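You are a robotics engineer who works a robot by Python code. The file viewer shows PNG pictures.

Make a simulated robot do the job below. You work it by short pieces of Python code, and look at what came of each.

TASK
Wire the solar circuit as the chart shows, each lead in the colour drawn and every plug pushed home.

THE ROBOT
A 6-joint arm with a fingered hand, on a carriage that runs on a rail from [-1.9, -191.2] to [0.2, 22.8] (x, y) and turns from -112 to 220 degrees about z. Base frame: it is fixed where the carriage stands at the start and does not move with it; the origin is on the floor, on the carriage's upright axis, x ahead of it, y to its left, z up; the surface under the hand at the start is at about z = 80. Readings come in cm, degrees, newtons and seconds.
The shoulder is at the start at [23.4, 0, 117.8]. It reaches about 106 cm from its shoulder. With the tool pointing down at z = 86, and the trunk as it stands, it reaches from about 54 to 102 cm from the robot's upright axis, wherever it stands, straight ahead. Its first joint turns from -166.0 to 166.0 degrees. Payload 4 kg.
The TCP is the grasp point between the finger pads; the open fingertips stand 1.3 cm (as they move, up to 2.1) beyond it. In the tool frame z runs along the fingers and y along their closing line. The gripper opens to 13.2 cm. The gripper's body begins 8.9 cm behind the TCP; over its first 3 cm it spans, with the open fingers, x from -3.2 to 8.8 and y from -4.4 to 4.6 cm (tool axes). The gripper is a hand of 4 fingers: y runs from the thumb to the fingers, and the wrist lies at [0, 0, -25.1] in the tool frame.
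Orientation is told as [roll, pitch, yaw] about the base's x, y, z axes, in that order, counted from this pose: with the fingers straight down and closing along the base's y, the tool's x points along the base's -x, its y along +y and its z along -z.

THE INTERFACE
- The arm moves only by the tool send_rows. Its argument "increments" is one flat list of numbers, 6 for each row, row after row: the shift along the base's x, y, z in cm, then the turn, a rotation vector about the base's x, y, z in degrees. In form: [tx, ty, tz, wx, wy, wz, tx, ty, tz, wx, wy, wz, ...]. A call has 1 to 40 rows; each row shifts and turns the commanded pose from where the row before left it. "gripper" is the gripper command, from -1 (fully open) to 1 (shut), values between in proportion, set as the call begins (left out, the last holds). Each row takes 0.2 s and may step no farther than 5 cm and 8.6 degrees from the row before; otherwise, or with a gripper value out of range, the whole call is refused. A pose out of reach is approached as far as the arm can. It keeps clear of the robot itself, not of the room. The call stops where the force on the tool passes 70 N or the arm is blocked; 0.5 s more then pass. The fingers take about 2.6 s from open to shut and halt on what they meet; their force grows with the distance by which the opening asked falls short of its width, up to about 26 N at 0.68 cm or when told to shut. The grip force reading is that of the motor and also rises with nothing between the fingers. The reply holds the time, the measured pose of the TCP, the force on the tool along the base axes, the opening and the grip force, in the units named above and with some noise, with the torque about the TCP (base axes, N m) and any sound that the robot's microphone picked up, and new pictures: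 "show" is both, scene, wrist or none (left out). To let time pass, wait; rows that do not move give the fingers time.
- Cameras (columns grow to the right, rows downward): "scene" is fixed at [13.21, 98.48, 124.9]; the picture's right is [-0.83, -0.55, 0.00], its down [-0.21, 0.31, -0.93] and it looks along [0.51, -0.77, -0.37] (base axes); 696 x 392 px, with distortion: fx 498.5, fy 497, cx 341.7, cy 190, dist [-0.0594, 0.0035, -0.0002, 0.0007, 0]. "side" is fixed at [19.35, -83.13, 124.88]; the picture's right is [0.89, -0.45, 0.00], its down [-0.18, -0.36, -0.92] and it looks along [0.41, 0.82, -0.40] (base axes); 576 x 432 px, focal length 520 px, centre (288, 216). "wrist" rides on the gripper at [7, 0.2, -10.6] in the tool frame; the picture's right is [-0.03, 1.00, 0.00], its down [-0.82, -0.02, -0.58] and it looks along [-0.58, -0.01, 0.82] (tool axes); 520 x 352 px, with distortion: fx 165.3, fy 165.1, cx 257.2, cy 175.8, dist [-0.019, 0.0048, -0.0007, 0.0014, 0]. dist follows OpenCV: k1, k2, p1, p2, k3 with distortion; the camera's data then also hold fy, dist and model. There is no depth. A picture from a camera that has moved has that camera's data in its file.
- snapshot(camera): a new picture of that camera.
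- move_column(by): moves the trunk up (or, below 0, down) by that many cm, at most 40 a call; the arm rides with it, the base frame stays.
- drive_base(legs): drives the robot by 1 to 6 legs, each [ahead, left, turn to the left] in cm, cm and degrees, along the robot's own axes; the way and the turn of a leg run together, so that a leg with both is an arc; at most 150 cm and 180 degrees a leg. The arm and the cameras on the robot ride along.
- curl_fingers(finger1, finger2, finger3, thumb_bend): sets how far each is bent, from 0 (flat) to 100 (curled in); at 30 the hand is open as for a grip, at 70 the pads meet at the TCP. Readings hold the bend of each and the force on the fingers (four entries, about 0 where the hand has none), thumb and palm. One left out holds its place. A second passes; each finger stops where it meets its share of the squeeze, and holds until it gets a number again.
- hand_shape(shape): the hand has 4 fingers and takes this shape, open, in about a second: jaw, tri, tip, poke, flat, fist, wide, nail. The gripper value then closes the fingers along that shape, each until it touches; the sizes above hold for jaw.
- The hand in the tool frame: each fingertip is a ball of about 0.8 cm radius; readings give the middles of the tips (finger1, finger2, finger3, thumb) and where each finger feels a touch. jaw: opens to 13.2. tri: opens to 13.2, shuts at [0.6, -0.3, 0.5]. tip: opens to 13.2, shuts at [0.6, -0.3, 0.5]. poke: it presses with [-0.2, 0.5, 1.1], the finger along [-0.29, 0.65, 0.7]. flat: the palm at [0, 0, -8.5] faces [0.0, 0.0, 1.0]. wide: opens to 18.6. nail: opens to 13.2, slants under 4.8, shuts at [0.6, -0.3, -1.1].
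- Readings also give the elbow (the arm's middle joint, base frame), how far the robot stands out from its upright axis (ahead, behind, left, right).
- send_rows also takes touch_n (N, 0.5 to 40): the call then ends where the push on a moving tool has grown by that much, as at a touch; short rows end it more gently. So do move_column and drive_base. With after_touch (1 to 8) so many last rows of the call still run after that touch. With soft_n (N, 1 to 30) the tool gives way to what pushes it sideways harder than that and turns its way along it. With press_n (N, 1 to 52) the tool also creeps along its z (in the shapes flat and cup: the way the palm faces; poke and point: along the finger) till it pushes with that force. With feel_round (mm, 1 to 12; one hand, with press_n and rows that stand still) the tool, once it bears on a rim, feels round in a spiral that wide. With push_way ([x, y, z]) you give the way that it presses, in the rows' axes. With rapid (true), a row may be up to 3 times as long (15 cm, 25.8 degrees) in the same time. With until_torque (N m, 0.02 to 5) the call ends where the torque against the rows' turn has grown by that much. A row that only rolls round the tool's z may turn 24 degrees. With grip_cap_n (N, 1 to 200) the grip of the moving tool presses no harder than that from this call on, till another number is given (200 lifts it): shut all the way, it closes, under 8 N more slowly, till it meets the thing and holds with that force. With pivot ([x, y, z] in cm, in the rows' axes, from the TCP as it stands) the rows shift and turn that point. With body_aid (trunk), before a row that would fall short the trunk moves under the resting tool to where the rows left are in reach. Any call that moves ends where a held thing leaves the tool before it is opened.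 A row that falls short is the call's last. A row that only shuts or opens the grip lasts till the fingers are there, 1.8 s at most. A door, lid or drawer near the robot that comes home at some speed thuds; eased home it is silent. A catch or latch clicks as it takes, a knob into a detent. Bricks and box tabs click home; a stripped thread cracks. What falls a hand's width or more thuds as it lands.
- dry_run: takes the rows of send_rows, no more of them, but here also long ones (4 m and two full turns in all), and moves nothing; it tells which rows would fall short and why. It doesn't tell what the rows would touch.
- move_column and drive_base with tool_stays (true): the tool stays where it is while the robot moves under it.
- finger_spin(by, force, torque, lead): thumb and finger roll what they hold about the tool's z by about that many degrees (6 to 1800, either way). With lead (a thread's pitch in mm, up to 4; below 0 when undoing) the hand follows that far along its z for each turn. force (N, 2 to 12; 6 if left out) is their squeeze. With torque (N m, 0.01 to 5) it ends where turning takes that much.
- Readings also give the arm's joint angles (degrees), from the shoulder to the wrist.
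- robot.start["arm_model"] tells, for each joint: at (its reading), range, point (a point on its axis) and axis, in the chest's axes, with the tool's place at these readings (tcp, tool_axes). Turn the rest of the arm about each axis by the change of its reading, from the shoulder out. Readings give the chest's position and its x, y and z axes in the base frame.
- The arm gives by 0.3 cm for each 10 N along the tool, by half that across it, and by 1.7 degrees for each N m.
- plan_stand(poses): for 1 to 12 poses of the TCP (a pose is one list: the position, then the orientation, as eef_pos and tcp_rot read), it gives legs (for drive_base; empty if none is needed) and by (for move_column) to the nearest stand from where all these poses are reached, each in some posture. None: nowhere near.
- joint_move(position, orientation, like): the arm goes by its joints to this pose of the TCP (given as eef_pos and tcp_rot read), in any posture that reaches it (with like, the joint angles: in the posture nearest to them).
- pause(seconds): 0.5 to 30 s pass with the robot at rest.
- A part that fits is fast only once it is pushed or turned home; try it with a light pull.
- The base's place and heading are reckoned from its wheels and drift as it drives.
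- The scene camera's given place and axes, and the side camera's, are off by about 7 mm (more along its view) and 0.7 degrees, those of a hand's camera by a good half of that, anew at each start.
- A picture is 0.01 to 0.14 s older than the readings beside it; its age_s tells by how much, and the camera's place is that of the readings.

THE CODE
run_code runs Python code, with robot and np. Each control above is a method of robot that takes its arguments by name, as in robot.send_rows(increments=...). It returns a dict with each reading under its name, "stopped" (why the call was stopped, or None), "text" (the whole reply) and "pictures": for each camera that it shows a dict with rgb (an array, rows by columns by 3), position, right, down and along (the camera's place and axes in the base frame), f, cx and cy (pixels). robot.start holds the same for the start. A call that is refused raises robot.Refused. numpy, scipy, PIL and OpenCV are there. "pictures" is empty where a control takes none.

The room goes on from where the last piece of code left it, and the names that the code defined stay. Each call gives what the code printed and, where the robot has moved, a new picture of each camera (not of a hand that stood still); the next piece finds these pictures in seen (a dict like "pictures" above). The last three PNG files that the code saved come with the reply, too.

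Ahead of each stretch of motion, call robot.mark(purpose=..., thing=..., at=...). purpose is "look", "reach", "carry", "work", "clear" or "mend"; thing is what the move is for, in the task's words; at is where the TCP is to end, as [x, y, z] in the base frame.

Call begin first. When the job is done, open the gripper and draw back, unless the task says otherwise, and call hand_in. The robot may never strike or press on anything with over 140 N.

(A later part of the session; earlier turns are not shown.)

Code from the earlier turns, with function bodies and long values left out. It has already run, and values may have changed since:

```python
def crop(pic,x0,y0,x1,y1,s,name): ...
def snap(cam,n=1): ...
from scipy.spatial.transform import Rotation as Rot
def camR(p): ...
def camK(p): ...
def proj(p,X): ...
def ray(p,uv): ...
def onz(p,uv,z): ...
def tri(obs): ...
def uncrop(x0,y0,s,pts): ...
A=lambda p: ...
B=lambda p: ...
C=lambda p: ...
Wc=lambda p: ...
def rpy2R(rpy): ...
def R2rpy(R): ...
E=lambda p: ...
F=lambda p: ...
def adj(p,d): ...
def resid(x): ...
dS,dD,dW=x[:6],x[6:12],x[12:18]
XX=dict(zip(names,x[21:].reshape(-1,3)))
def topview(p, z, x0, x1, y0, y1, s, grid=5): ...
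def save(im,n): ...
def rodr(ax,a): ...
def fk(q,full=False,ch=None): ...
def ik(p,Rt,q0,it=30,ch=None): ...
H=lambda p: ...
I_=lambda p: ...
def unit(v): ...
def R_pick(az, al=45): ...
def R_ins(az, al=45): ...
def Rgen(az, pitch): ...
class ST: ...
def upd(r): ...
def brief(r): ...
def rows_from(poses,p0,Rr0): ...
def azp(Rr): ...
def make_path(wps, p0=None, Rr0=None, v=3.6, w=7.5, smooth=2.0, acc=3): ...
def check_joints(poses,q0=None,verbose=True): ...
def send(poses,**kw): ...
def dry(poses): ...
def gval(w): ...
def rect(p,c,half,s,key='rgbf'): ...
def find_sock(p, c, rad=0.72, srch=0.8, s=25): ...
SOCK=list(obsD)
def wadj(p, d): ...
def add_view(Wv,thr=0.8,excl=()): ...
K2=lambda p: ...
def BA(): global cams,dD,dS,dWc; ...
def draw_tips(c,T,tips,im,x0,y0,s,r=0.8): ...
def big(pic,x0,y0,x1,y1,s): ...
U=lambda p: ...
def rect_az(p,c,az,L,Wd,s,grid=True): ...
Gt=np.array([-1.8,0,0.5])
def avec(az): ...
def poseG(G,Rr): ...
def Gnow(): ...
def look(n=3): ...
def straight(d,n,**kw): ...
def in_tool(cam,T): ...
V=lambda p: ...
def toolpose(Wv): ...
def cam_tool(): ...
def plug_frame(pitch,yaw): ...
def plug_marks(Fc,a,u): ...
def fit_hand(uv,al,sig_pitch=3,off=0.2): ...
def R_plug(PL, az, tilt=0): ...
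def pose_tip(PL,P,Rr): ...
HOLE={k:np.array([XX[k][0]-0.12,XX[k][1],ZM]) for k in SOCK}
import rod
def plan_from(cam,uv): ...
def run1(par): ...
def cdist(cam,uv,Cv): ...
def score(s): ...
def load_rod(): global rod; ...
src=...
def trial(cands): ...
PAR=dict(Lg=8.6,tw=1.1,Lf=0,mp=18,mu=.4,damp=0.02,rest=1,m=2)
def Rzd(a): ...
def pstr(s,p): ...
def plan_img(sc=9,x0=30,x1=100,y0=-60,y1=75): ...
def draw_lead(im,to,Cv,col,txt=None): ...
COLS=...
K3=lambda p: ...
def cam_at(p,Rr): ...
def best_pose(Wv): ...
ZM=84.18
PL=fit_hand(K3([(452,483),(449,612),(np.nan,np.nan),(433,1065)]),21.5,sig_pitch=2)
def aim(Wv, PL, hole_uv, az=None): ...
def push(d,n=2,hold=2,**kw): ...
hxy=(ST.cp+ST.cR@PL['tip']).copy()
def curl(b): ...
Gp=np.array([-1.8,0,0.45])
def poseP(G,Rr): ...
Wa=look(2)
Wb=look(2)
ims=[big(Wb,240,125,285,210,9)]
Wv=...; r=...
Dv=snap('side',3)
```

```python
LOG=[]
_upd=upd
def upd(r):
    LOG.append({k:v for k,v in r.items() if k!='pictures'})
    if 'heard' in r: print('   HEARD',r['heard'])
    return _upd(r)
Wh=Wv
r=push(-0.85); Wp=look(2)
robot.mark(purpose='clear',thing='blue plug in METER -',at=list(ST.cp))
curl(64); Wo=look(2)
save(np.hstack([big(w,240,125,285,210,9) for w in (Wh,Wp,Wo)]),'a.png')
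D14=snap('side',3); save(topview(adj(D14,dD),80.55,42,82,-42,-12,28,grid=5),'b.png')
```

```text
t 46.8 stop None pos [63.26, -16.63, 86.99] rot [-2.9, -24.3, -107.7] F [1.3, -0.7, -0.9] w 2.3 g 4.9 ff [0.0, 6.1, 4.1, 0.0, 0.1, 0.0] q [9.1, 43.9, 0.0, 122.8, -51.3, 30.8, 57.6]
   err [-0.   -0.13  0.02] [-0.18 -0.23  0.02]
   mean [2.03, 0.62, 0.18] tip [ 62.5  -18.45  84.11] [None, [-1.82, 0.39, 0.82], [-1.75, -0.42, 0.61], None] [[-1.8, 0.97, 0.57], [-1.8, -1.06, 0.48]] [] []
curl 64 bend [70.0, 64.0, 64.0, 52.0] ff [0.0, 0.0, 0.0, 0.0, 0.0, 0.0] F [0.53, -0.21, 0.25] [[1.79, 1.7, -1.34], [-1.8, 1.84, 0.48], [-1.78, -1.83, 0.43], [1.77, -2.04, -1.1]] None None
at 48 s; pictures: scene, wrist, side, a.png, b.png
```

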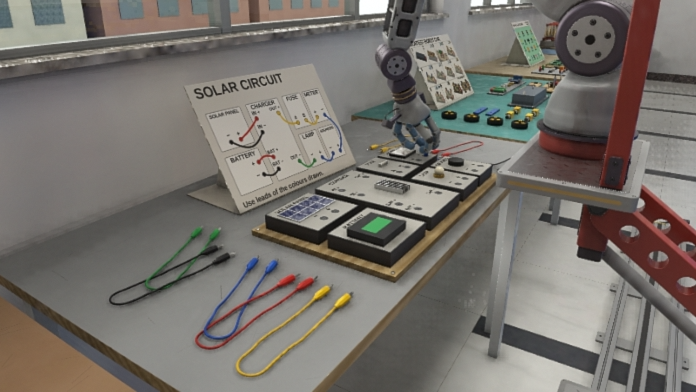

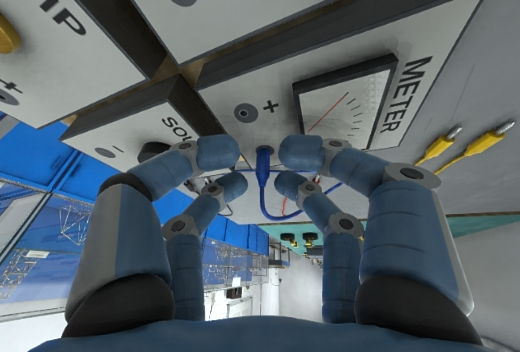

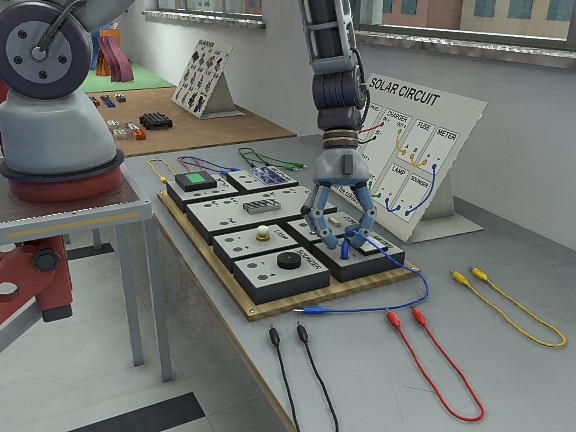

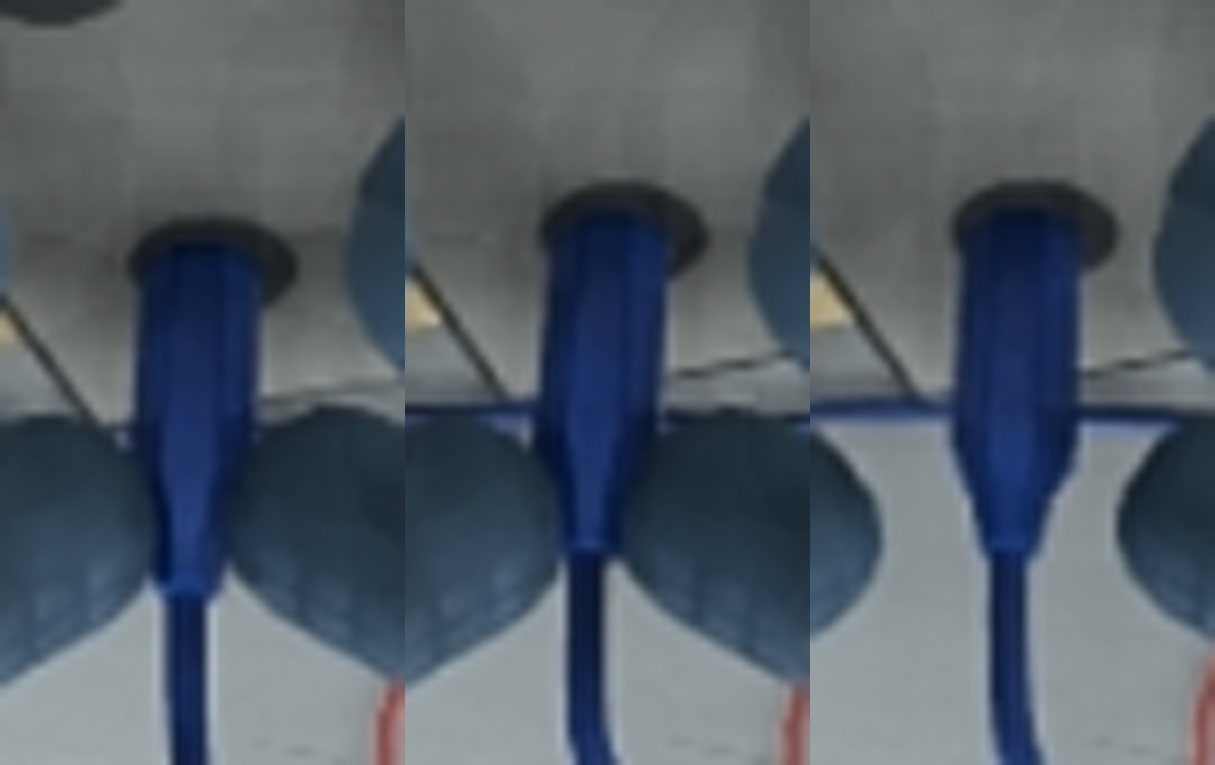

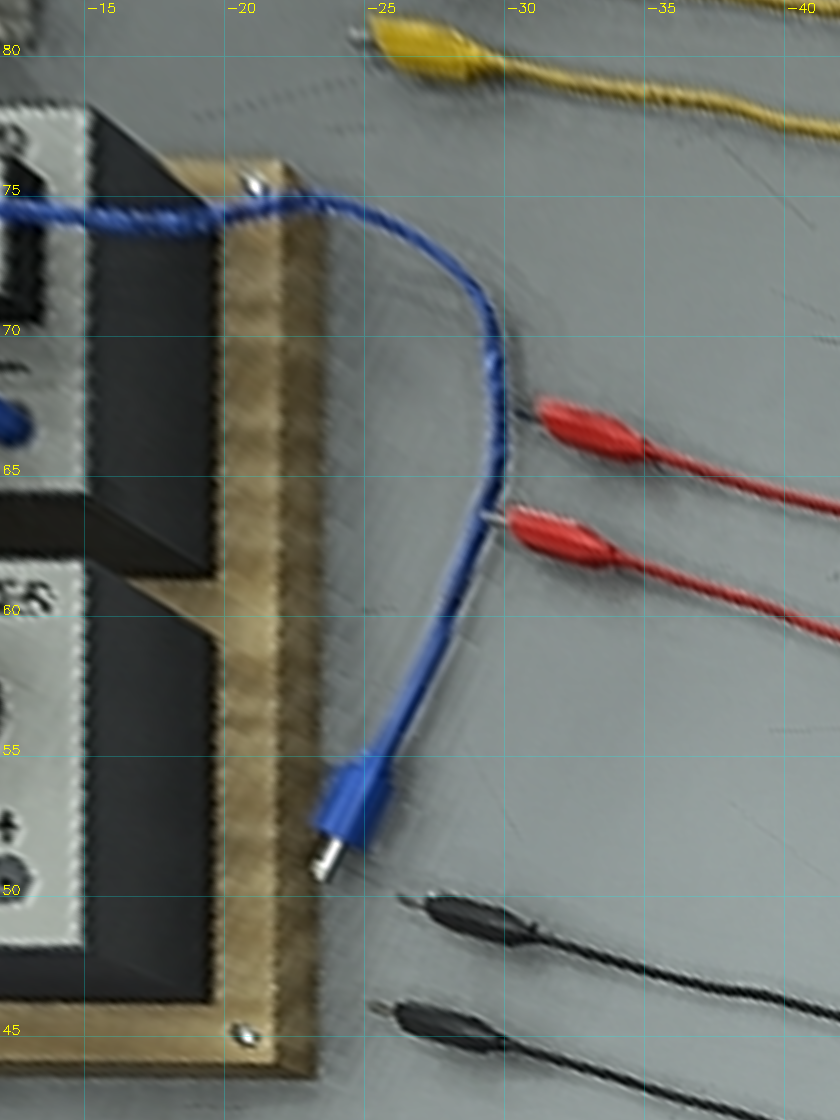

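```python
def seg(a,b,r,n=4): return [np.r_[np.array(a)+(np.array(b)-np.array(a))*t,r] for t in np.linspace(0,1,n)]
HS=[];HN=[]
def addh(nm,L):
    for x in L: HS.append(x);HN.append(nm)
for sg in (1,-1):
    addh('tip',[np.r_[-1.8,sg*1.8,.5,.8]])
    addh('dist',seg([-1.8,sg*2.25,-.15],[-1.8,sg*3.1,-1.4],.85,3)); addh('mid',seg([-1.8,sg*3.1,-1.4],[-1.8,sg*4.2,-4.3],.9)); addh('prox',seg([-1.8,sg*4.2,-4.3],[-1.8,sg*3.3,-8.7],1.0))
    addh('idle',seg([1.8,sg*1.85,-1.15],[1.8,sg*3.7,-1.6],.92,3)+seg([1.8,sg*3.7,-1.6],[1.8,sg*5.2,-4.3],.95)+seg([1.8,sg*5.2,-4.3],[1.8,sg*3.3,-8.7],1.1))
for xx_ in (-1.9,0,1.9):
    for yy_ in (-3.2,-1.1,1.1,3.2): addh('palm',[np.r_[xx_,yy_,-10.2,1.4]])
addh('palm',[np.r_[0,0,-12.5,3.3]]); addh('pod',seg([-4.3,0,-11.2],[-4.3,0,-12.3],1.0,2)); addh('cam',[np.r_[7.8,.1,-11.6,1.8],np.r_[4.8,.1,-11.8,.8]])
addh('flange',seg([0,0,-15],[0,0,-20],3.4,3))
HS=np.array(HS);HN=np.array(HN)
PLUGGED={'m-':'blue'}
CH0=np.array([80.9,-12.5,80.2]); CHu=unit([4.0,41.3,0]); CHv=unit([14.5,-1.3,26.0]); CHv=unit(CHv-CHu*(CHv@CHu)); CHn=np.cross(CHu,CHv)
def env_dist(P):
    out={}
    for i,b in enumerate(rod.BOXES):
        b=np.array(b); d=np.maximum(np.maximum(b[:,0]-P,P-b[:,1]),0); out['table' if i==len(rod.BOXES)-1 else f'box{i}']=np.linalg.norm(d,axis=1)
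    Q=P-CH0; u,v,n=Q@CHu,Q@CHv,Q@CHn; out['chart']=np.sqrt(np.maximum(np.maximum(-u,u-41.6),0)**2+np.maximum(np.maximum(-v,v-30),0)**2+n**2)
    d=np.maximum(np.maximum(np.array([82,-14,80])-P,P-np.array([103,29,80.5])),0); out['chartfoot']=np.linalg.norm(d,axis=1)
    out['wall']=np.minimum(107-P[:,0],np.hypot(np.maximum(100-P[:,0],0),np.maximum(109-P[:,2],0)))
    for k in PLUGGED:
        h=HOLE[k]; out['plug '+k]=np.hypot(np.linalg.norm(P[:,:2]-h[:2],axis=1),np.maximum(P[:,2]-87.3,0))-0.58
    return out
def body_spheres(p,Rr,q=None):
    P=p+HS[:,:3]@Rr.T; rr=HS[:,3]; nm=HN
    if q is not None:
        _,_,JP,JA=fk(q,True,ST.chest); w=JP[4]
        ex=[np.r_[w+JA[4]*t,4.7] for t in (-2.5,0,2.5)]+[np.r_[w+JA[4]*t,1.5] for t in (-6.5,6.5)]+[np.r_[w-JA[3]*t,5.5] for t in (8,14,20,28,36)]
        ex=np.array(ex); P=np.r_[P,ex[:,:3]]; rr=np.r_[rr,ex[:,3]]; nm=np.r_[nm,['wrist']*5,['forearm']*5]
    return P,rr,nm
def clearance(poses,Qs=None,lim=1.0,verbose=True,skip=()):
    worst={}
    for i,(p,Rr) in enumerate(poses):
        P,rr,nm=body_spheres(p,Rr,None if Qs is None else Qs[i+1])
        for k,d in env_dist(P).items():
            if k in skip: continue
            d=d-rr
            for j in np.where(d<lim)[0]:
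                key=(str(nm[j]),k)
                if key not in worst or d[j]<worst[key][0]: worst[key]=(round(float(d[j]),2),i)
    if verbose: print('close:',sorted(worst.items(),key=lambda a:a[1][0])[:8])
    return worst
def plan(wps,lim=1.0,**kw):
    poses=make_path(wps,**kw); Qs=check_joints(poses); clearance(poses,Qs,lim); return poses
Gc=ST.cp+ST.cR@Gt; print(Gc,azp(ST.cR))
az=152
wps=[(ST.cp+avec(71)*2.5+[0,0,3.5],ST.cR),poseG([62,-18,96],Rgen(95,85)),poseG([57,-26,92],Rgen(140,35)),poseG([55.4,-26.3,84.5],Rgen(az,20))]
poses=plan(wps); dry(poses)
for G in ([55.4,-26.3,80.8],[53.6,-26.6,80.8]):
    for a_ in (152,140): clearance([poseG(G,Rgen(a_,20))])
```

```text
[ 62.68 -18.25  87.25] (np.float64(71.08711050903567), np.float64(114.26129208357303))
rows 20 q end [ 35.17  74.57  74.63  -6.86 100.59 -93.73] margin [125.82  43.43  19.26 112.8   14.41  78.27] max step [ 4.05  6.27  4.98 13.96  7.01 21.51]
close: [(('tip', 'plug m-'), (0.55, 0))]
dry: every row is in reach
fingertips at the last pose, as now bent (base frame): [[56.7, -24.9, 88.6], [56.3, -24.7, 84.6], [54.6, -27.9, 84.6], [54.7, -28.2, 88.6]]
close: [(('tip', 'table'), (-0.0, 0)), (('dist', 'table'), (0.17, 0)), (('mid', 'box0'), (0.54, 0)), (('mid', 'table'), (0.55, 0)), (('dist', 'box0'), (0.59, 0)), (('tip', 'box0'), (0.91, 0))]
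close: [(('tip', 'table'), (-0.0, 0)), (('dist', 'table'), (0.17, 0)), (('mid', 'table'), (0.55, 0))]
close: [(('tip', 'table'), (-0.0, 0)), (('dist', 'table'), (0.17, 0)), (('mid', 'table'), (0.55, 0)), (('mid', 'box0'), (0.84, 0)), (('dist', 'box0'), (0.89, 0))]
close: [(('tip', 'table'), (-0.0, 0)), (('dist', 'table'), (0.17, 0)), (('mid', 'table'), (0.55, 0))]
at 48 s; pictures: scene, wrist, side
```

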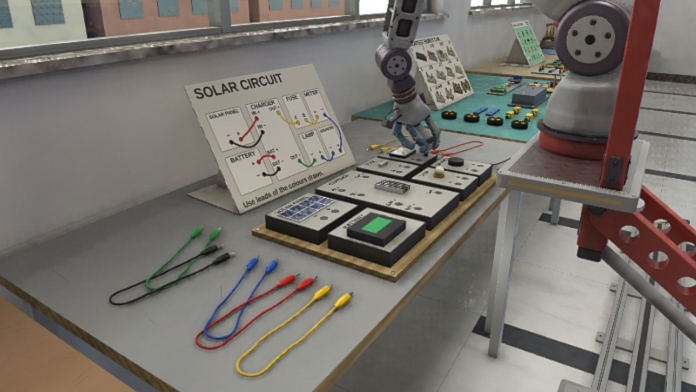

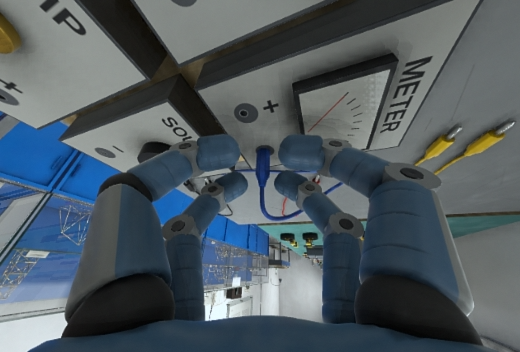

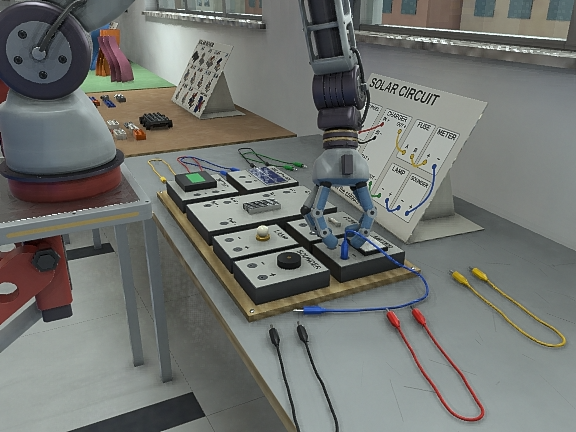

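```python
wps[-1]=poseG([55.4,-26.3,83.5],Rgen(150,21))
poses=plan(wps)
robot.mark(purpose='reach',thing='second plug of the right blue lead',at=list(poses[-1][0]))
send(poses)
Wv=look(); W15=Wv; c15=cam_at(*best_pose(Wv))
save(rect_az(c15,[53,-24.5,80.58],155,6,5,70),'a.png')
```

```text
rows 20 q end [ 35.91  75.2   74.32  -5.59  99.34 -93.03] margin [125.79  42.8   19.25 112.8   15.66  78.97] max step [ 4.    6.81  5.29 13.79  6.93 21.25]
close: [(('tip', 'plug m-'), (0.55, 0))]
t 52.3 stop None pos [55.15, -26.19, 85.61] rot [0.0, 68.9, -30.4] F [-0.6, 0.5, -0.7] w 2.29 g 0.1 ff [0.0, 0.0, 0.1, 0.0, 0.0, 0.0] q [36.2, 74.8, 0.0, 74.8, -5.6, 99.2, -93.0]
   err [-0.1   0.02  0.25] [-0.05 -0.09 -0.4 ]
Traceback (most recent call last):
  File "code46", line 7, in <module>
    save(rect_az(c15,[53,-24.5,80.58],155,6,5,70),'a.png')
         ~~~~~~~^^^^^^^^^^^^^^^^^^^^^^^^^^^^^^^^^
  File "code18", line 9, in rect_az
    im=cv2.remap(p['rgb'],uv[...,0],uv[...,1],cv2.INTER_CUBIC)
                 ~^^^^^^^
KeyError: 'rgb'
at 52 s; pictures: scene, wrist, side
```

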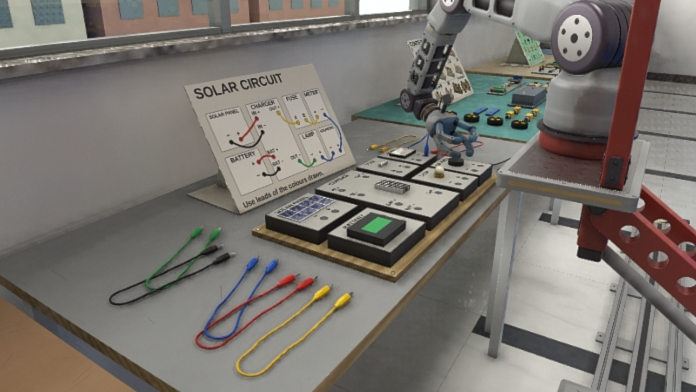

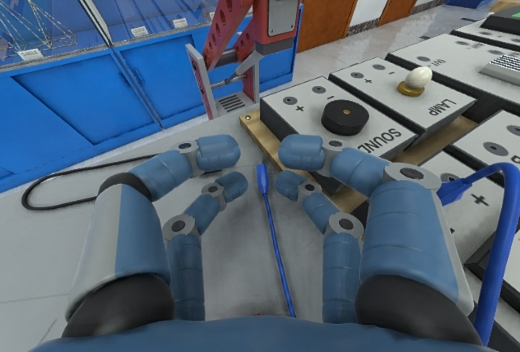

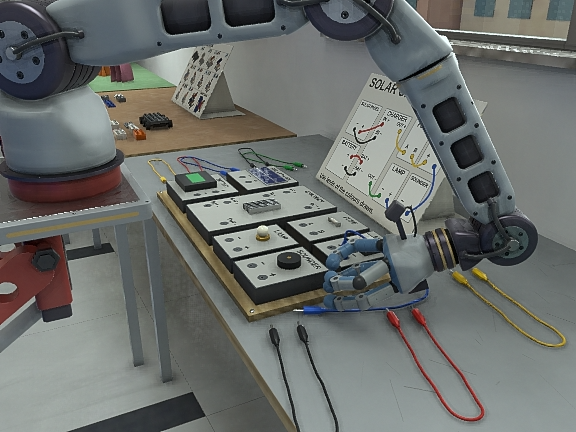

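```python
def wcam(Wv):
    c=cam_at(*best_pose(Wv)); c['rgb']=Wv['rgb']; c['rgbf']=Wv['rgbf']; return c
def plug_from(c,uvA,uvB,zs=80.05,uvT=None):
    # A: front top edge of the body, B: end of the taper
    Pa=onz(c,uvA,zs+1.1)[0]; Pb=onz(c,uvB,zs+0.83)[0]; d=Pa-Pb
    if uvT is not None:
        Pt=onz(c,uvT,zs+0.58)[0]; print('pin %.2f'%np.linalg.norm((Pt-Pa)[:2]),end=' '); d=Pt-Pb
    az=np.degrees(np.arctan2(d[1],d[0])); F=np.r_[Pa[:2],zs+0.55]
    print('F',F,'az %.1f len %.2f'%(az,np.linalg.norm((Pa-Pb)[:2]))); return F,az
c15=wcam(W15); crop(W15,225,135,305,225,12,'a.png')
print('rim bottom',onz(c15,[(243,126),(276,167)],80.05))
save(topview(c15,80.58,44,64,-34,-16,45,grid=1),'b.png')
```

```text
rim bottom [[ 44.36 -22.51  80.05]
 [ 52.44 -22.57  80.05]]
at 52 s; pictures: a.png, b.png
```

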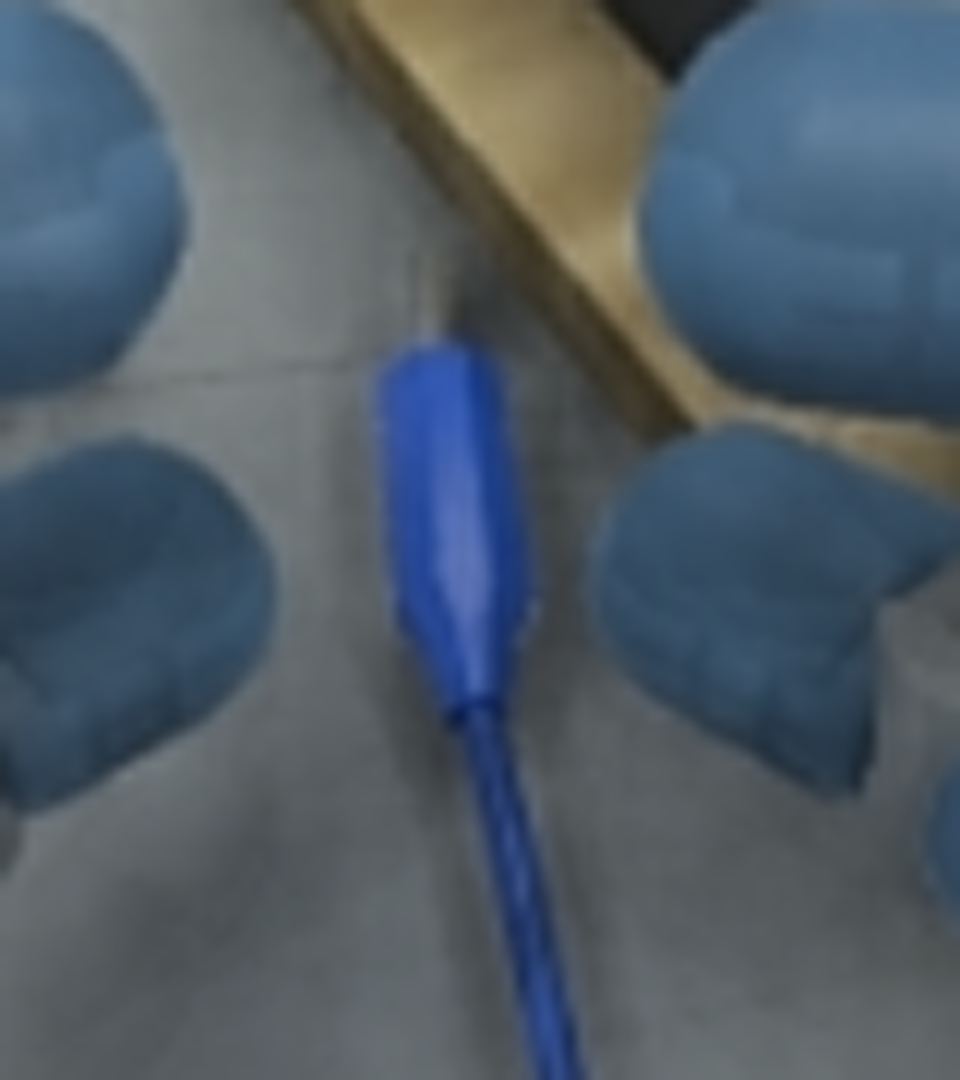

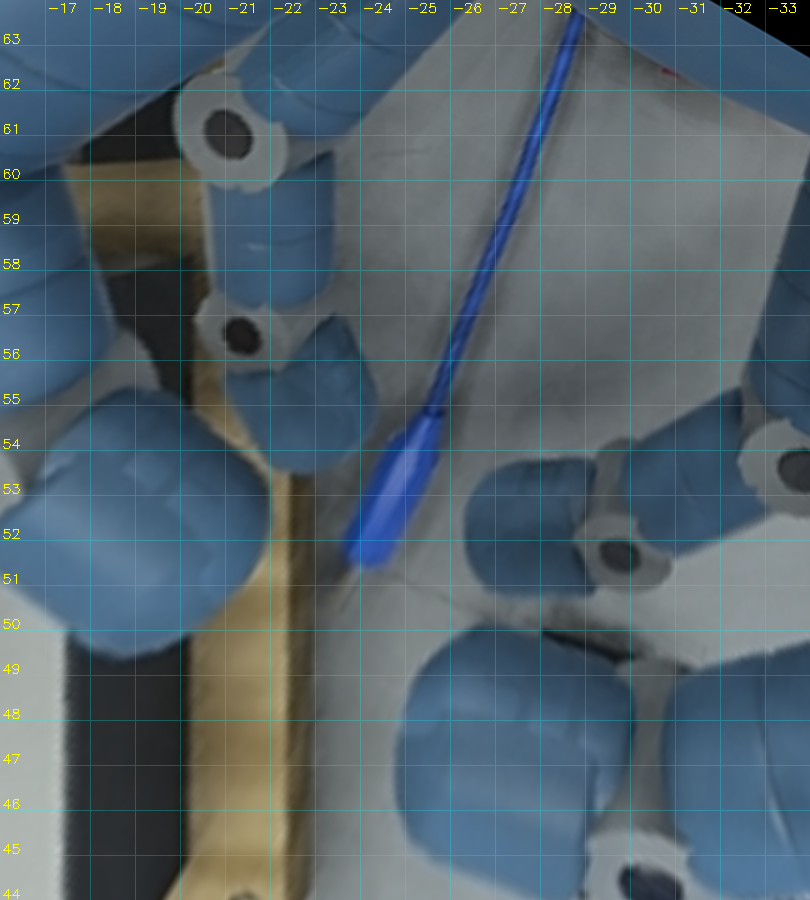

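```python
src=src.replace("((43.6,75.8),(-23.0,35.3),(80,81.1))","((43.7,75.7),(-22.7,35.2),(80,81.15))"); load_rod()
K=lambda p: uncrop(225,135,12,p)
Fp,azq=plug_from(c15,K((433,345)),K((476,703)))
def yvec(az): return np.array([np.sin(np.radians(az)),-np.cos(np.radians(az)),0])
az=148
G=Fp-1.9*avec(azq)-0.28*yvec(az); G[2]=81.25; print(G)
Rg=Rgen(az,20.5)
clearance([poseG(G-[0,0,.45],Rg)])
def down_touch(G,Rg,dz=0.9,lim=1.0):
    poses=plan([poseG(G,Rg)],v=1.5,w=4,acc=2,lim=0.3); send(poses)
    r=straight([0,0,-dz],int(dz/0.15),touch_n=4.0); print('G',Gnow(),r.get('touch')); return r
r=down_touch(G,Rg)
Wv=look(2); crop(Wv,200,125,330,225,9,'a.png')
```

```text
F [ 51.81 -24.2   80.6 ] az 154.6 len 3.42
[ 53.38 -25.25  81.25]
close: [(('tip', 'table'), (-0.0, 0)), (('mid', 'box0'), (0.02, 0)), (('dist', 'box0'), (0.07, 0)), (('dist', 'table'), (0.18, 0)), (('tip', 'box0'), (0.22, 0)), (('mid', 'table'), (0.57, 0)), (('prox', 'box0'), (0.91, 0))]
rows 4 q end [ 36.94  76.47  77.14  -4.66  95.8  -92.21] margin [127.06  41.53  69.86 158.4   15.8   79.  ] max step [0.35 0.6  0.96 0.32 1.18 0.28]
close: [(('dist', 'box0'), (0.17, 3)), (('tip', 'box0'), (0.23, 3)), (('mid', 'box0'), (0.25, 3))]
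t 53.4 stop None pos [53.2, -25.04, 83.39] rot [0.7, 69.4, -31.4] F [0.2, -0.4, 2.6] w 2.29 g 1.5 ff [0.0, 2.8, 0.1, 0.0, 0.0, 0.0] q [37.0, 76.0, 0.0, 77.5, -4.6, 95.7, -92.4]
   err [-0.05  0.12  0.28] [ 0.16 -0.21 -0.06]
t 54.4 stop stopped in row 3: the force on the tool changed by as much as was asked; the commanded pose now lies on the row's line, as far along as the tool got pos [53.22, -25.08, 83.36] rot [0.9, 69.2, -31.2] F [-0.5, -0.5, 1.6] w 2.27 g 0.7 ff [0.1, 2.0, 0.0, 0.1, 0.0, 0.0] q [37.0, 76.0, 0.0, 77.5, -4.6, 95.6, -92.5]
   err [-0.03  0.08  1.15] [ 0.11 -0.42 -0.04]
G [ 53.37 -25.16  81.5 ] [None, [-2.51, 3.62, -0.61], None, None]
at 54 s; pictures: scene, wrist, side, a.png
```

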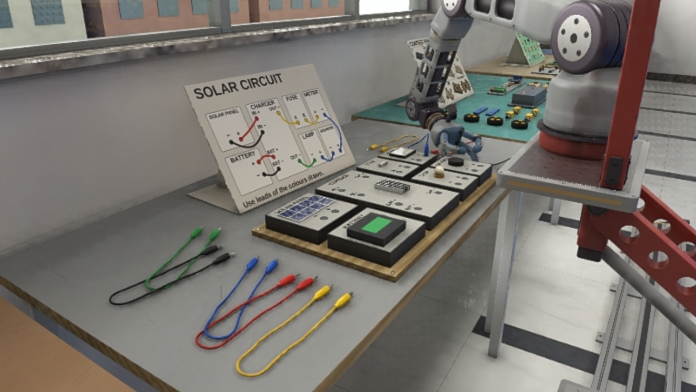

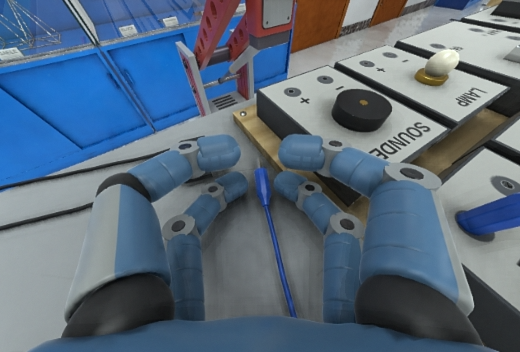

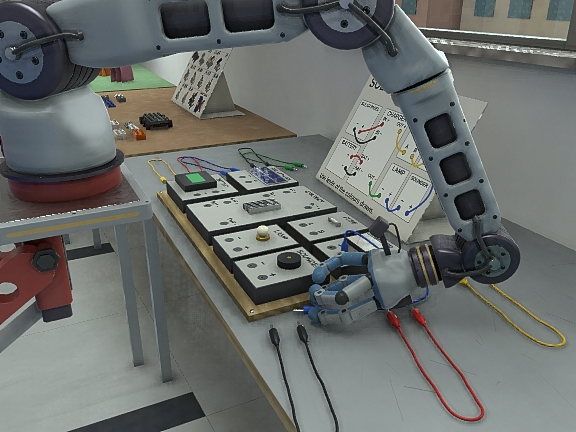

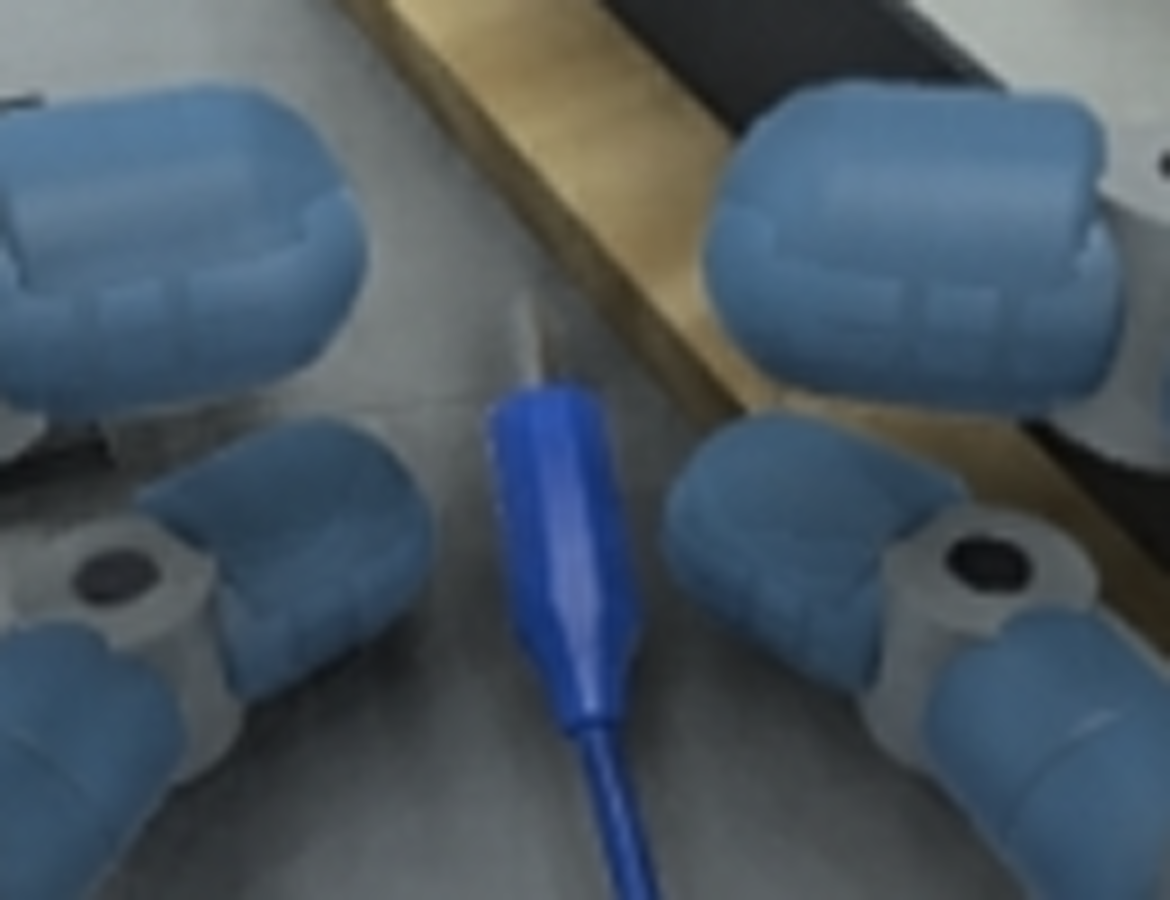

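```python
for i in np.where(HN=='dist')[0]:
    HS[i,2]+=0.45; HS[i,3]=0.95
G=Gnow()+[0.05,-0.95,-0.35]
send(make_path([poseG(Gnow()+[0,-0.5,-0.05],ST.cR),poseG(G,Rgen(149,20.5))],v=0.4,acc=1,smooth=0.1))
r=straight([0,0,-0.75],5,touch_n=4.0); print('G',Gnow(),r.get('touch'))
Wv=look(2); crop(Wv,200,125,330,225,9,'a.png')
```

```text
t 55.6 stop None pos [53.35, -26.07, 82.96] rot [-0.9, 69.7, -32.0] F [1.0, 0.4, -0.4] w 2.3 g 0.0 ff [0.1, 0.0, 0.0, 0.0, 0.1, 0.0] q [37.3, 77.2, 0.0, 75.5, -6.0, 96.7, -92.6]
   err [ 0.07 -0.04 -0.05] [-0.16  0.33 -0.16]
t 56.9 stop stopped in row 4: the force on the tool changed by as much as was asked; the commanded pose now lies on the row's line, as far along as the tool got pos [53.41, -26.24, 82.69] rot [-0.9, 69.5, -31.8] F [-0.1, -0.4, -0.2] w 2.3 g 0.0 ff [0.0, 0.3, 0.1, 0.0, 0.0, 0.0] q [37.3, 77.5, 0.0, 75.3, -6.0, 96.6, -92.6]
   err [ 0.13 -0.21  0.43] [-0.27  0.16  0.04]
G [ 53.54 -26.33  80.83] None
at 57 s; pictures: scene, wrist, side, a.png
```

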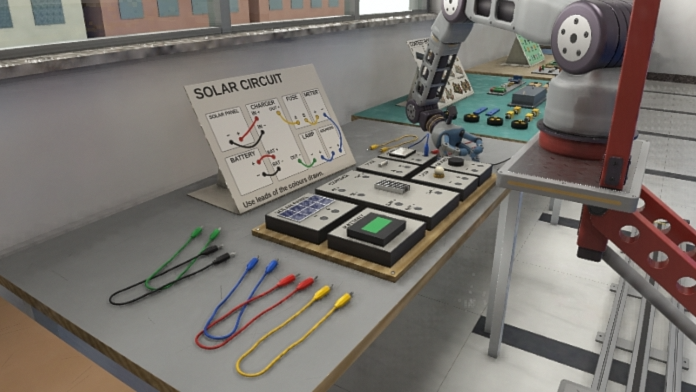

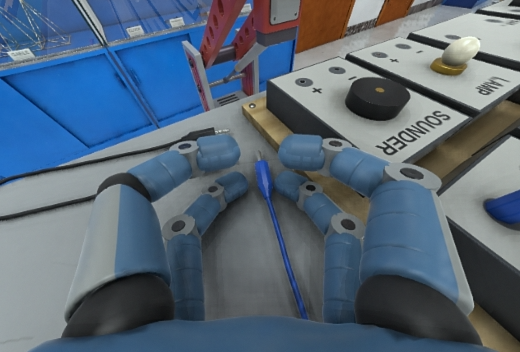

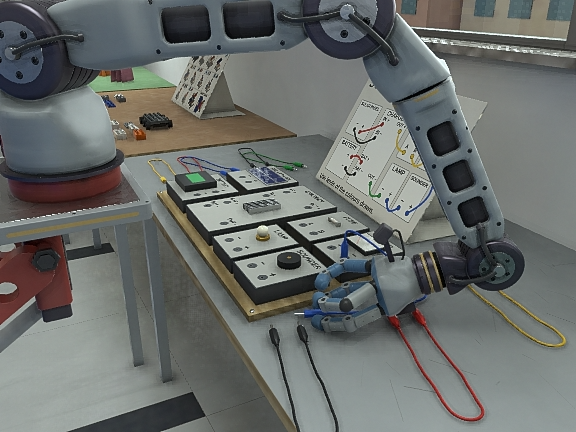

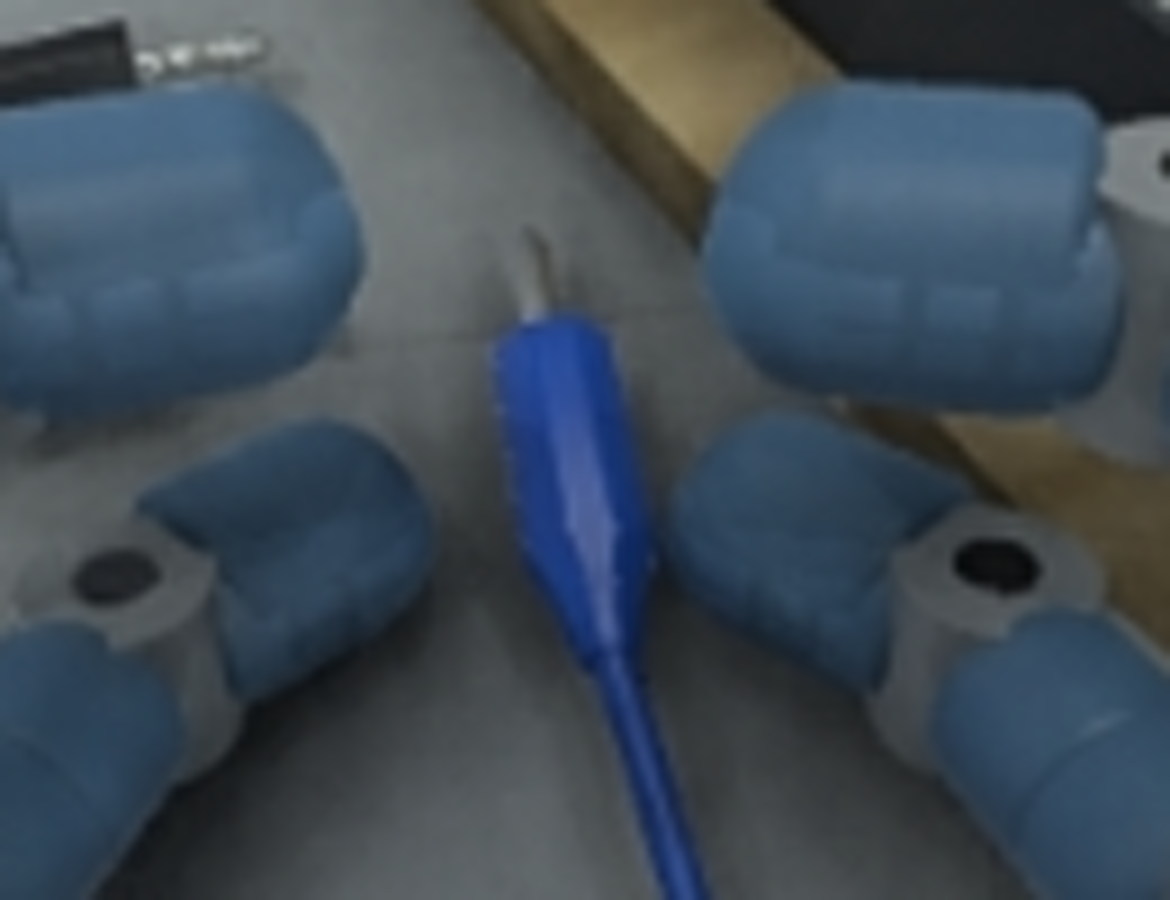

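```python
Gc=ST.cp+ST.cR@Gt
Rn=Rzd(2)@ST.cR
G1=Gc+0.6*avec(158)+[0,0,0.03]
r=send([poseG(G1,Rn),poseG(G1-[0,0,.2],Rn),poseG(G1-[0,0,.2],Rn),poseG(G1-[0,0,.2],Rn)]); print(r.get('mean force'),r.get('touch'),Gnow())
Wv=look(2); crop(Wv,200,125,330,225,7,'a.png')
tt=r.get('touch') or [None]*4
if r['mean force'][2]>1.5 and all(t is None or abs(t[1])<2.4 for t in tt):
    curl(75); Wv=look(2); crop(Wv,200,125,330,225,7,'b.png')
```

```text
t 58.0 stop None pos [52.78, -25.96, 82.6] rot [-0.6, 69.7, -29.7] F [1.0, -1.4, 6.2] w 2.31 g 2.9 ff [0.0, 4.9, 0.9, 0.1, 0.0, 0.1] q [36.8, 77.0, 0.0, 76.8, -7.3, 95.6, -93.2]
   err [-0.07  0.06  0.08] [ 0.19  0.12 -0.18]
[1.15, -0.31, 5.66] [None, [-2.23, 1.68, 1.41], [-2.33, -1.73, 1.16], None] [ 52.91 -26.04  80.74]
curl 75 bend [70.0, 67.0, 70.0, 52.0] ff [0.0, 8.8, 4.3, 0.0, 0.0, 0.0] F [0.49, 0.75, 4.6] [[1.79, 1.7, -1.34], [-1.87, 1.32, 0.35], [-1.72, -0.95, 0.31], [1.77, -2.04, -1.1]] [None, [-2.06, 1.03, 0.82], [-1.85, -0.41, 0.33], None] None
at 59 s; pictures: scene, wrist, side, a.png, b.png
```

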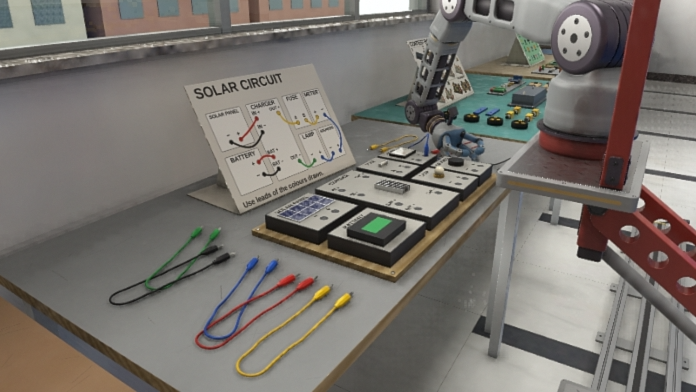

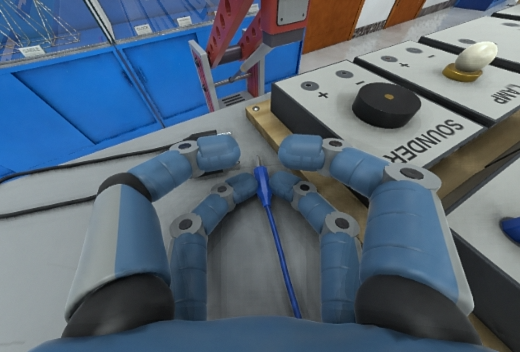

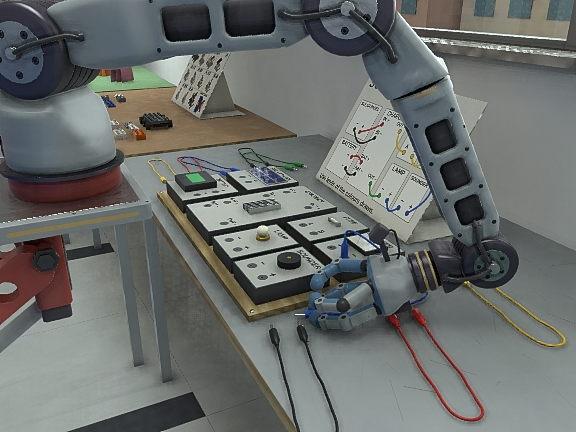

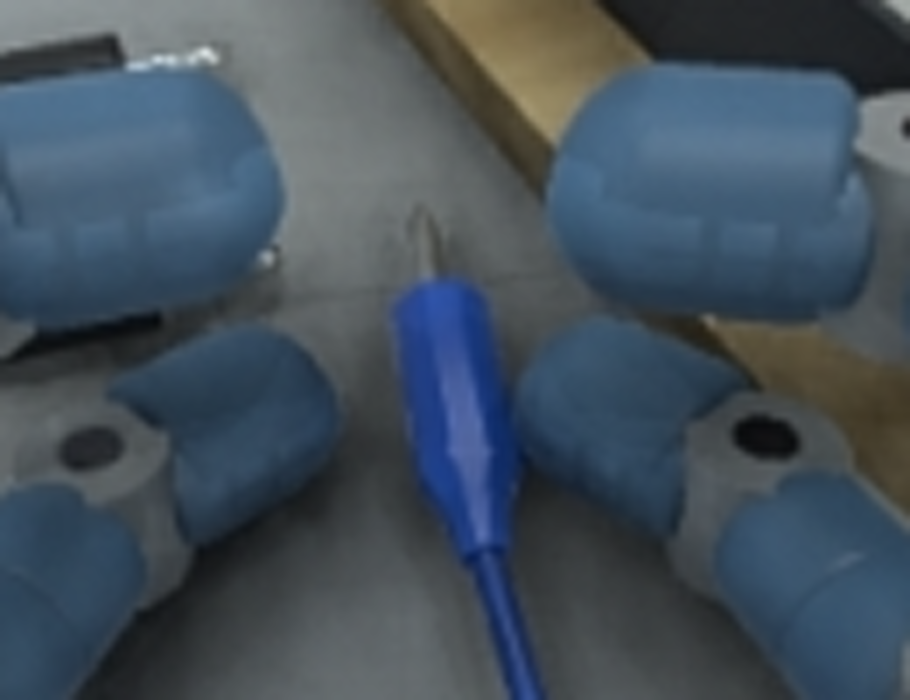

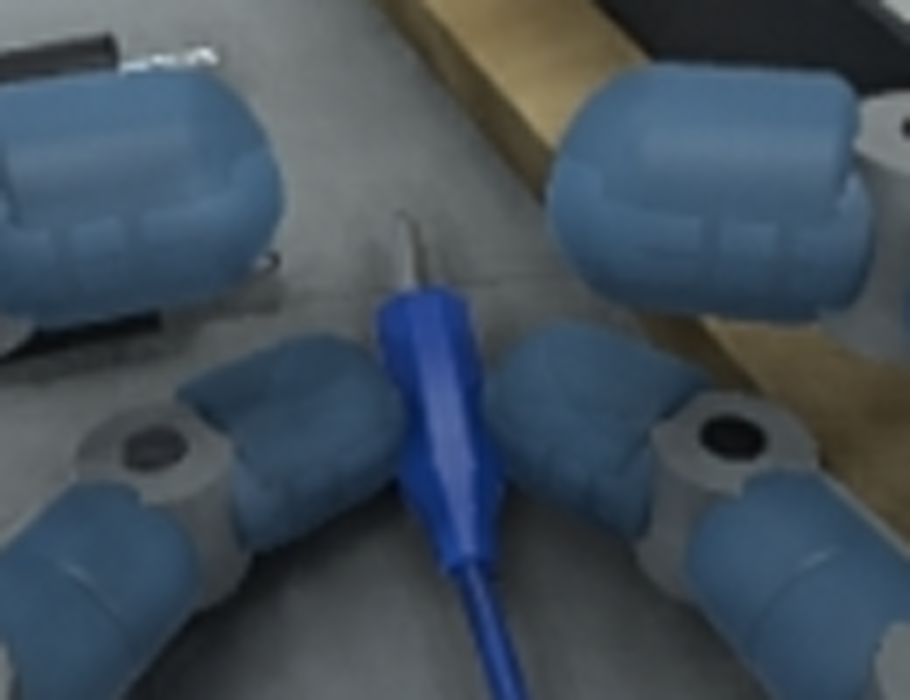

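```python
W16=Wv
K=lambda p: uncrop(200,125,7,p)
PL=fit_hand(K([(403,212),(419,288),(452,478),(470,565)]),20.5)
def sim_follow(s,p,poses,PL,R_from,T=0.2,cb=None):
    s.move(p,[(pp+Rr@PL['F'],Rr@R_from.T) for pp,Rr in poses],T,cb)
def sim_insert(s,p,d=2.6):
    F,_=s.plug(p); s.move(p,[(F-[0,0,d*(k+1)/4],np.eye(3)) for k in range(4)]); s.wait(.3)
def sim_place(s,p,F,a,n=4):
    F0,a0=s.plug(p); v=np.cross(a0,a); ang=np.arctan2(np.linalg.norm(v),a0@a); v=unit(v)*ang if ang>1e-6 else v
    s.move(p,[(F0+(F-F0)*(k+1)/n,Rot.from_rotvec(v*(k+1)/n).as_matrix()) for k in range(n)])
# sockets must take the pins: no collision for pins in the model
src=src.replace('''size="0.002" mass="{mp*0.15}" friction="{mu}"/>''','''size="0.002" mass="{mp*0.15}" friction="{mu}" name="{nm}pin"/>''').replace("def hold(s,p,on=True):\n","def hold(s,p,on=True):\n        g=s.m.geom(p+'pin'); g.contype=g.conaffinity=0 if on else 1\n"); load_rod()
s=run1(PAR); sim_insert(s,'bR0'); s.hold('bR1'); sim_place(s,'bR1',ST.cp+ST.cR@PL['F'],ST.cR@PL['a']); st1=s.state()
def carry_wps(PL,hole,az0,az1,via,hover=1.0):
    # lift straight, then pitch upright and yaw along the via points (tip positions)
    wps=[(ST.cp+[0,0,2.0],ST.cR)]; n=len(via)
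    for i,v in enumerate(via):
        f=(i+1)/(n+1); wps.append(pose_tip(PL,v,Rgen(az0+(az1-az0)*f,20+(110-20)*min(1,f*1.1))))
    Ri=R_plug(PL,az1)
    wps+=[pose_tip(PL,hole+[0,0,hover+2.0],Ri),pose_tip(PL,hole+[0,0,hover],Ri)]; return wps
for k in SOCK: HOLE[k][2]=ZM
HOLE['m-'][:2]=62.72,-18.27
HOLE['snd+'][:2]=XX['snd+'][:2]+[-0.15,-0.05]
im,to=plan_img(14,35,90,-50,10); OPT={}
for i,az1 in enumerate((75,45,270,240)):
    wps=carry_wps(PL,HOLE['snd+'],151,az1,[[49.5,-24,87.5],[48.5,-21,88]])
    poses=plan(wps); OPT[az1]=poses
    s.set(st1); sim_follow(s,'bR1',poses,PL,ST.cR); sim_insert(s,'bR1'); s.wait(.5); Cv=s.curve('bR'); print(az1,Cv[10],Cv[:,2].max()); draw_lead(im,to,Cv,COLS[i])
save(im,'a.png')
```

```text
F [-1.36 -0.12  2.01] pitch 22.2 yaw -7.8 g 1.66 tip [-0.76 -0.34  3.48] res [-0.54  0.02  0.45  0.2   0.59 -1.78 -0.62  0.51  0.01  0.57]
rows 20 q end [  13.86   37.92  154.24 -129.06   29.33  134.17] margin [118.25  40.9   -7.58  33.71  19.5   37.83] max step [  5.75   4.95   5.66 106.1    8.42 115.04]
close: [(('dist', 'box0'), (0.64, 0)), (('dist', 'table'), (0.64, 0)), (('tip', 'table'), (0.72, 0)), (('mid', 'box0'), (0.99, 0))]
75 [ 56.57 -31.75  92.81] 93.28919157252949
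rows 22 q end [ 13.96  37.64 144.9  -83.17  23.04 116.26] margin [115.13  40.9   -0.22  80.83  19.5   55.74] max step [ 4.78  4.5   5.29 41.72  7.5  51.64]
close: [(('dist', 'box0'), (0.66, 0)), (('dist', 'table'), (0.66, 0)), (('tip', 'table'), (0.74, 0))]
45 [ 56.15 -31.48  93.72] 94.0344817350703
rows 23 q end [  46.68   40.17  130.34   18.3    32.31 -242.6 ] margin [117.32  40.9    3.75 128.54  19.5  -70.6 ] max step [ 3.02  4.58  6.05 21.08  6.62 29.5 ]
close: [(('dist', 'box0'), (0.59, 0)), (('dist', 'table'), (0.66, 0)), (('tip', 'table'), (0.74, 0)), (('mid', 'box0'), (0.92, 0))]
270 [ 56.12 -29.19  86.63] 92.03044480724556
rows 20 q end [  53.81   38.77  136.68   40.99   26.73 -242.56] margin [110.19  40.9    3.59 123.01  19.5  -70.56] max step [ 3.66  5.19  6.6  23.    7.55 31.71]
close: [(('dist', 'box0'), (0.6, 0)), (('dist', 'table'), (0.69, 0)), (('tip', 'table'), (0.76, 0)), (('mid', 'box0'), (0.94, 0))]
240 [ 56.85 -30.19  87.74] 92.32313464415107
at 59 s; pictures: a.png
```

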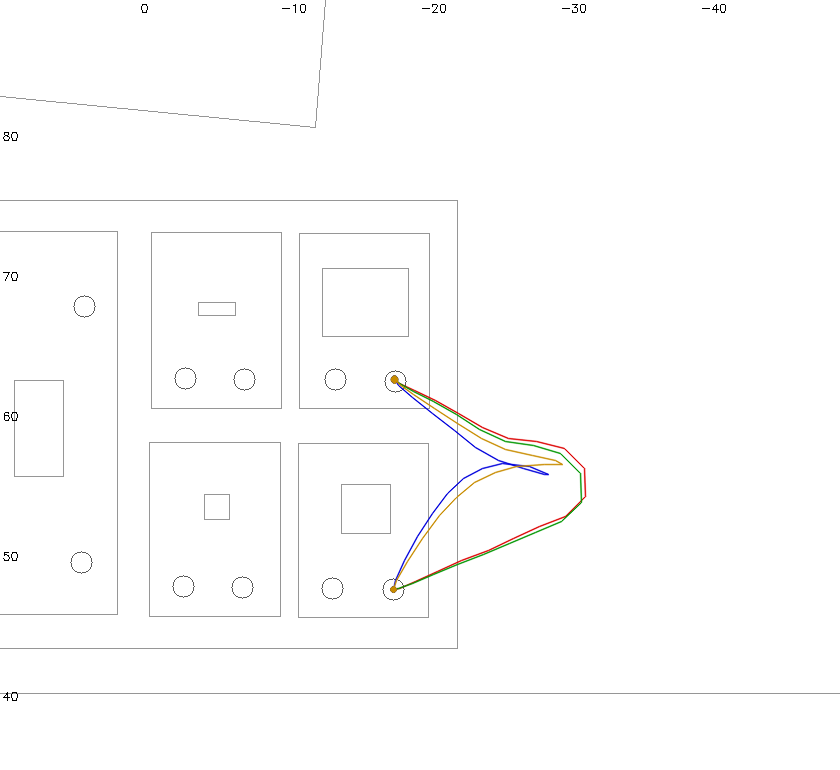

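```python
h=HOLE['snd+']
for az1 in (25,15):
    Ri=R_plug(PL,az1)
    wps=[(ST.cp+[0,0,2.2],ST.cR),pose_tip(PL,[50.5,-24,86.5],Rgen(135,55)),pose_tip(PL,[49.5,-22,87],Rgen(85,85)),pose_tip(PL,h+[0.3,-1,2.7],Rgen(az1+12,103)),pose_tip(PL,h+[0,0,1.0],Ri)]
    poses=plan(wps,w=8); clearance([pose_tip(PL,h-[0,0,1.1],Ri)]); print(azp(Ri))
    s.set(st1); sim_follow(s,'bR1',poses,PL,ST.cR); sim_insert(s,'bR1'); s.wait(.5); Cv=s.curve('bR'); print(Cv[[3,6,10,14,17]])
    OPT[az1]=poses
dry(OPT[25])
```

```text
rows 24 q end [ 16.86  38.36 138.99 -55.24  24.89 104.43] margin [119.99  40.9    4.79 108.76  19.5   67.57] max step [ 3.84  5.59  6.45 16.1   7.86 25.67]
close: [(('dist', 'box0'), (0.65, 0)), (('dist', 'table'), (0.68, 0)), (('tip', 'table'), (0.76, 0)), (('mid', 'box0'), (1.0, 0))]
close: [(('idle', 'box12'), (0.34, 0))]
(np.float64(25.0), np.float64(112.39062261955465))
[[ 62.05 -19.54  91.12]
 [ 59.19 -24.23  93.45]
 [ 55.89 -31.34  94.04]
 [ 50.99 -26.14  94.43]
 [ 48.9  -20.8   92.63]]
rows 25 q end [ 18.83  38.84 136.32 -44.48  26.7  101.38] margin [120.    40.9    5.6  119.52  19.5   70.62] max step [ 3.48  5.64  6.51 12.18  7.94 21.51]
close: [(('dist', 'box0'), (0.65, 0)), (('dist', 'table'), (0.69, 0)), (('tip', 'table'), (0.77, 0))]
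close: [(('idle', 'box12'), (0.01, 0))]
(np.float64(15.000000000000002), np.float64(112.39062261955465))
[[ 62.04 -19.53  91.12]
 [ 59.15 -24.17  93.51]
 [ 55.77 -31.22  94.35]
 [ 50.94 -25.96  94.73]
 [ 48.87 -20.69  92.71]]
dry: every row is in reach
fingertips at the last pose, as now bent (base frame): [[52.3, -17.7, 88.9], [48.6, -19.0, 88.6], [47.6, -16.9, 88.4], [50.7, -14.3, 88.2]]
at 59 s; pictures: scene, wrist, side
```

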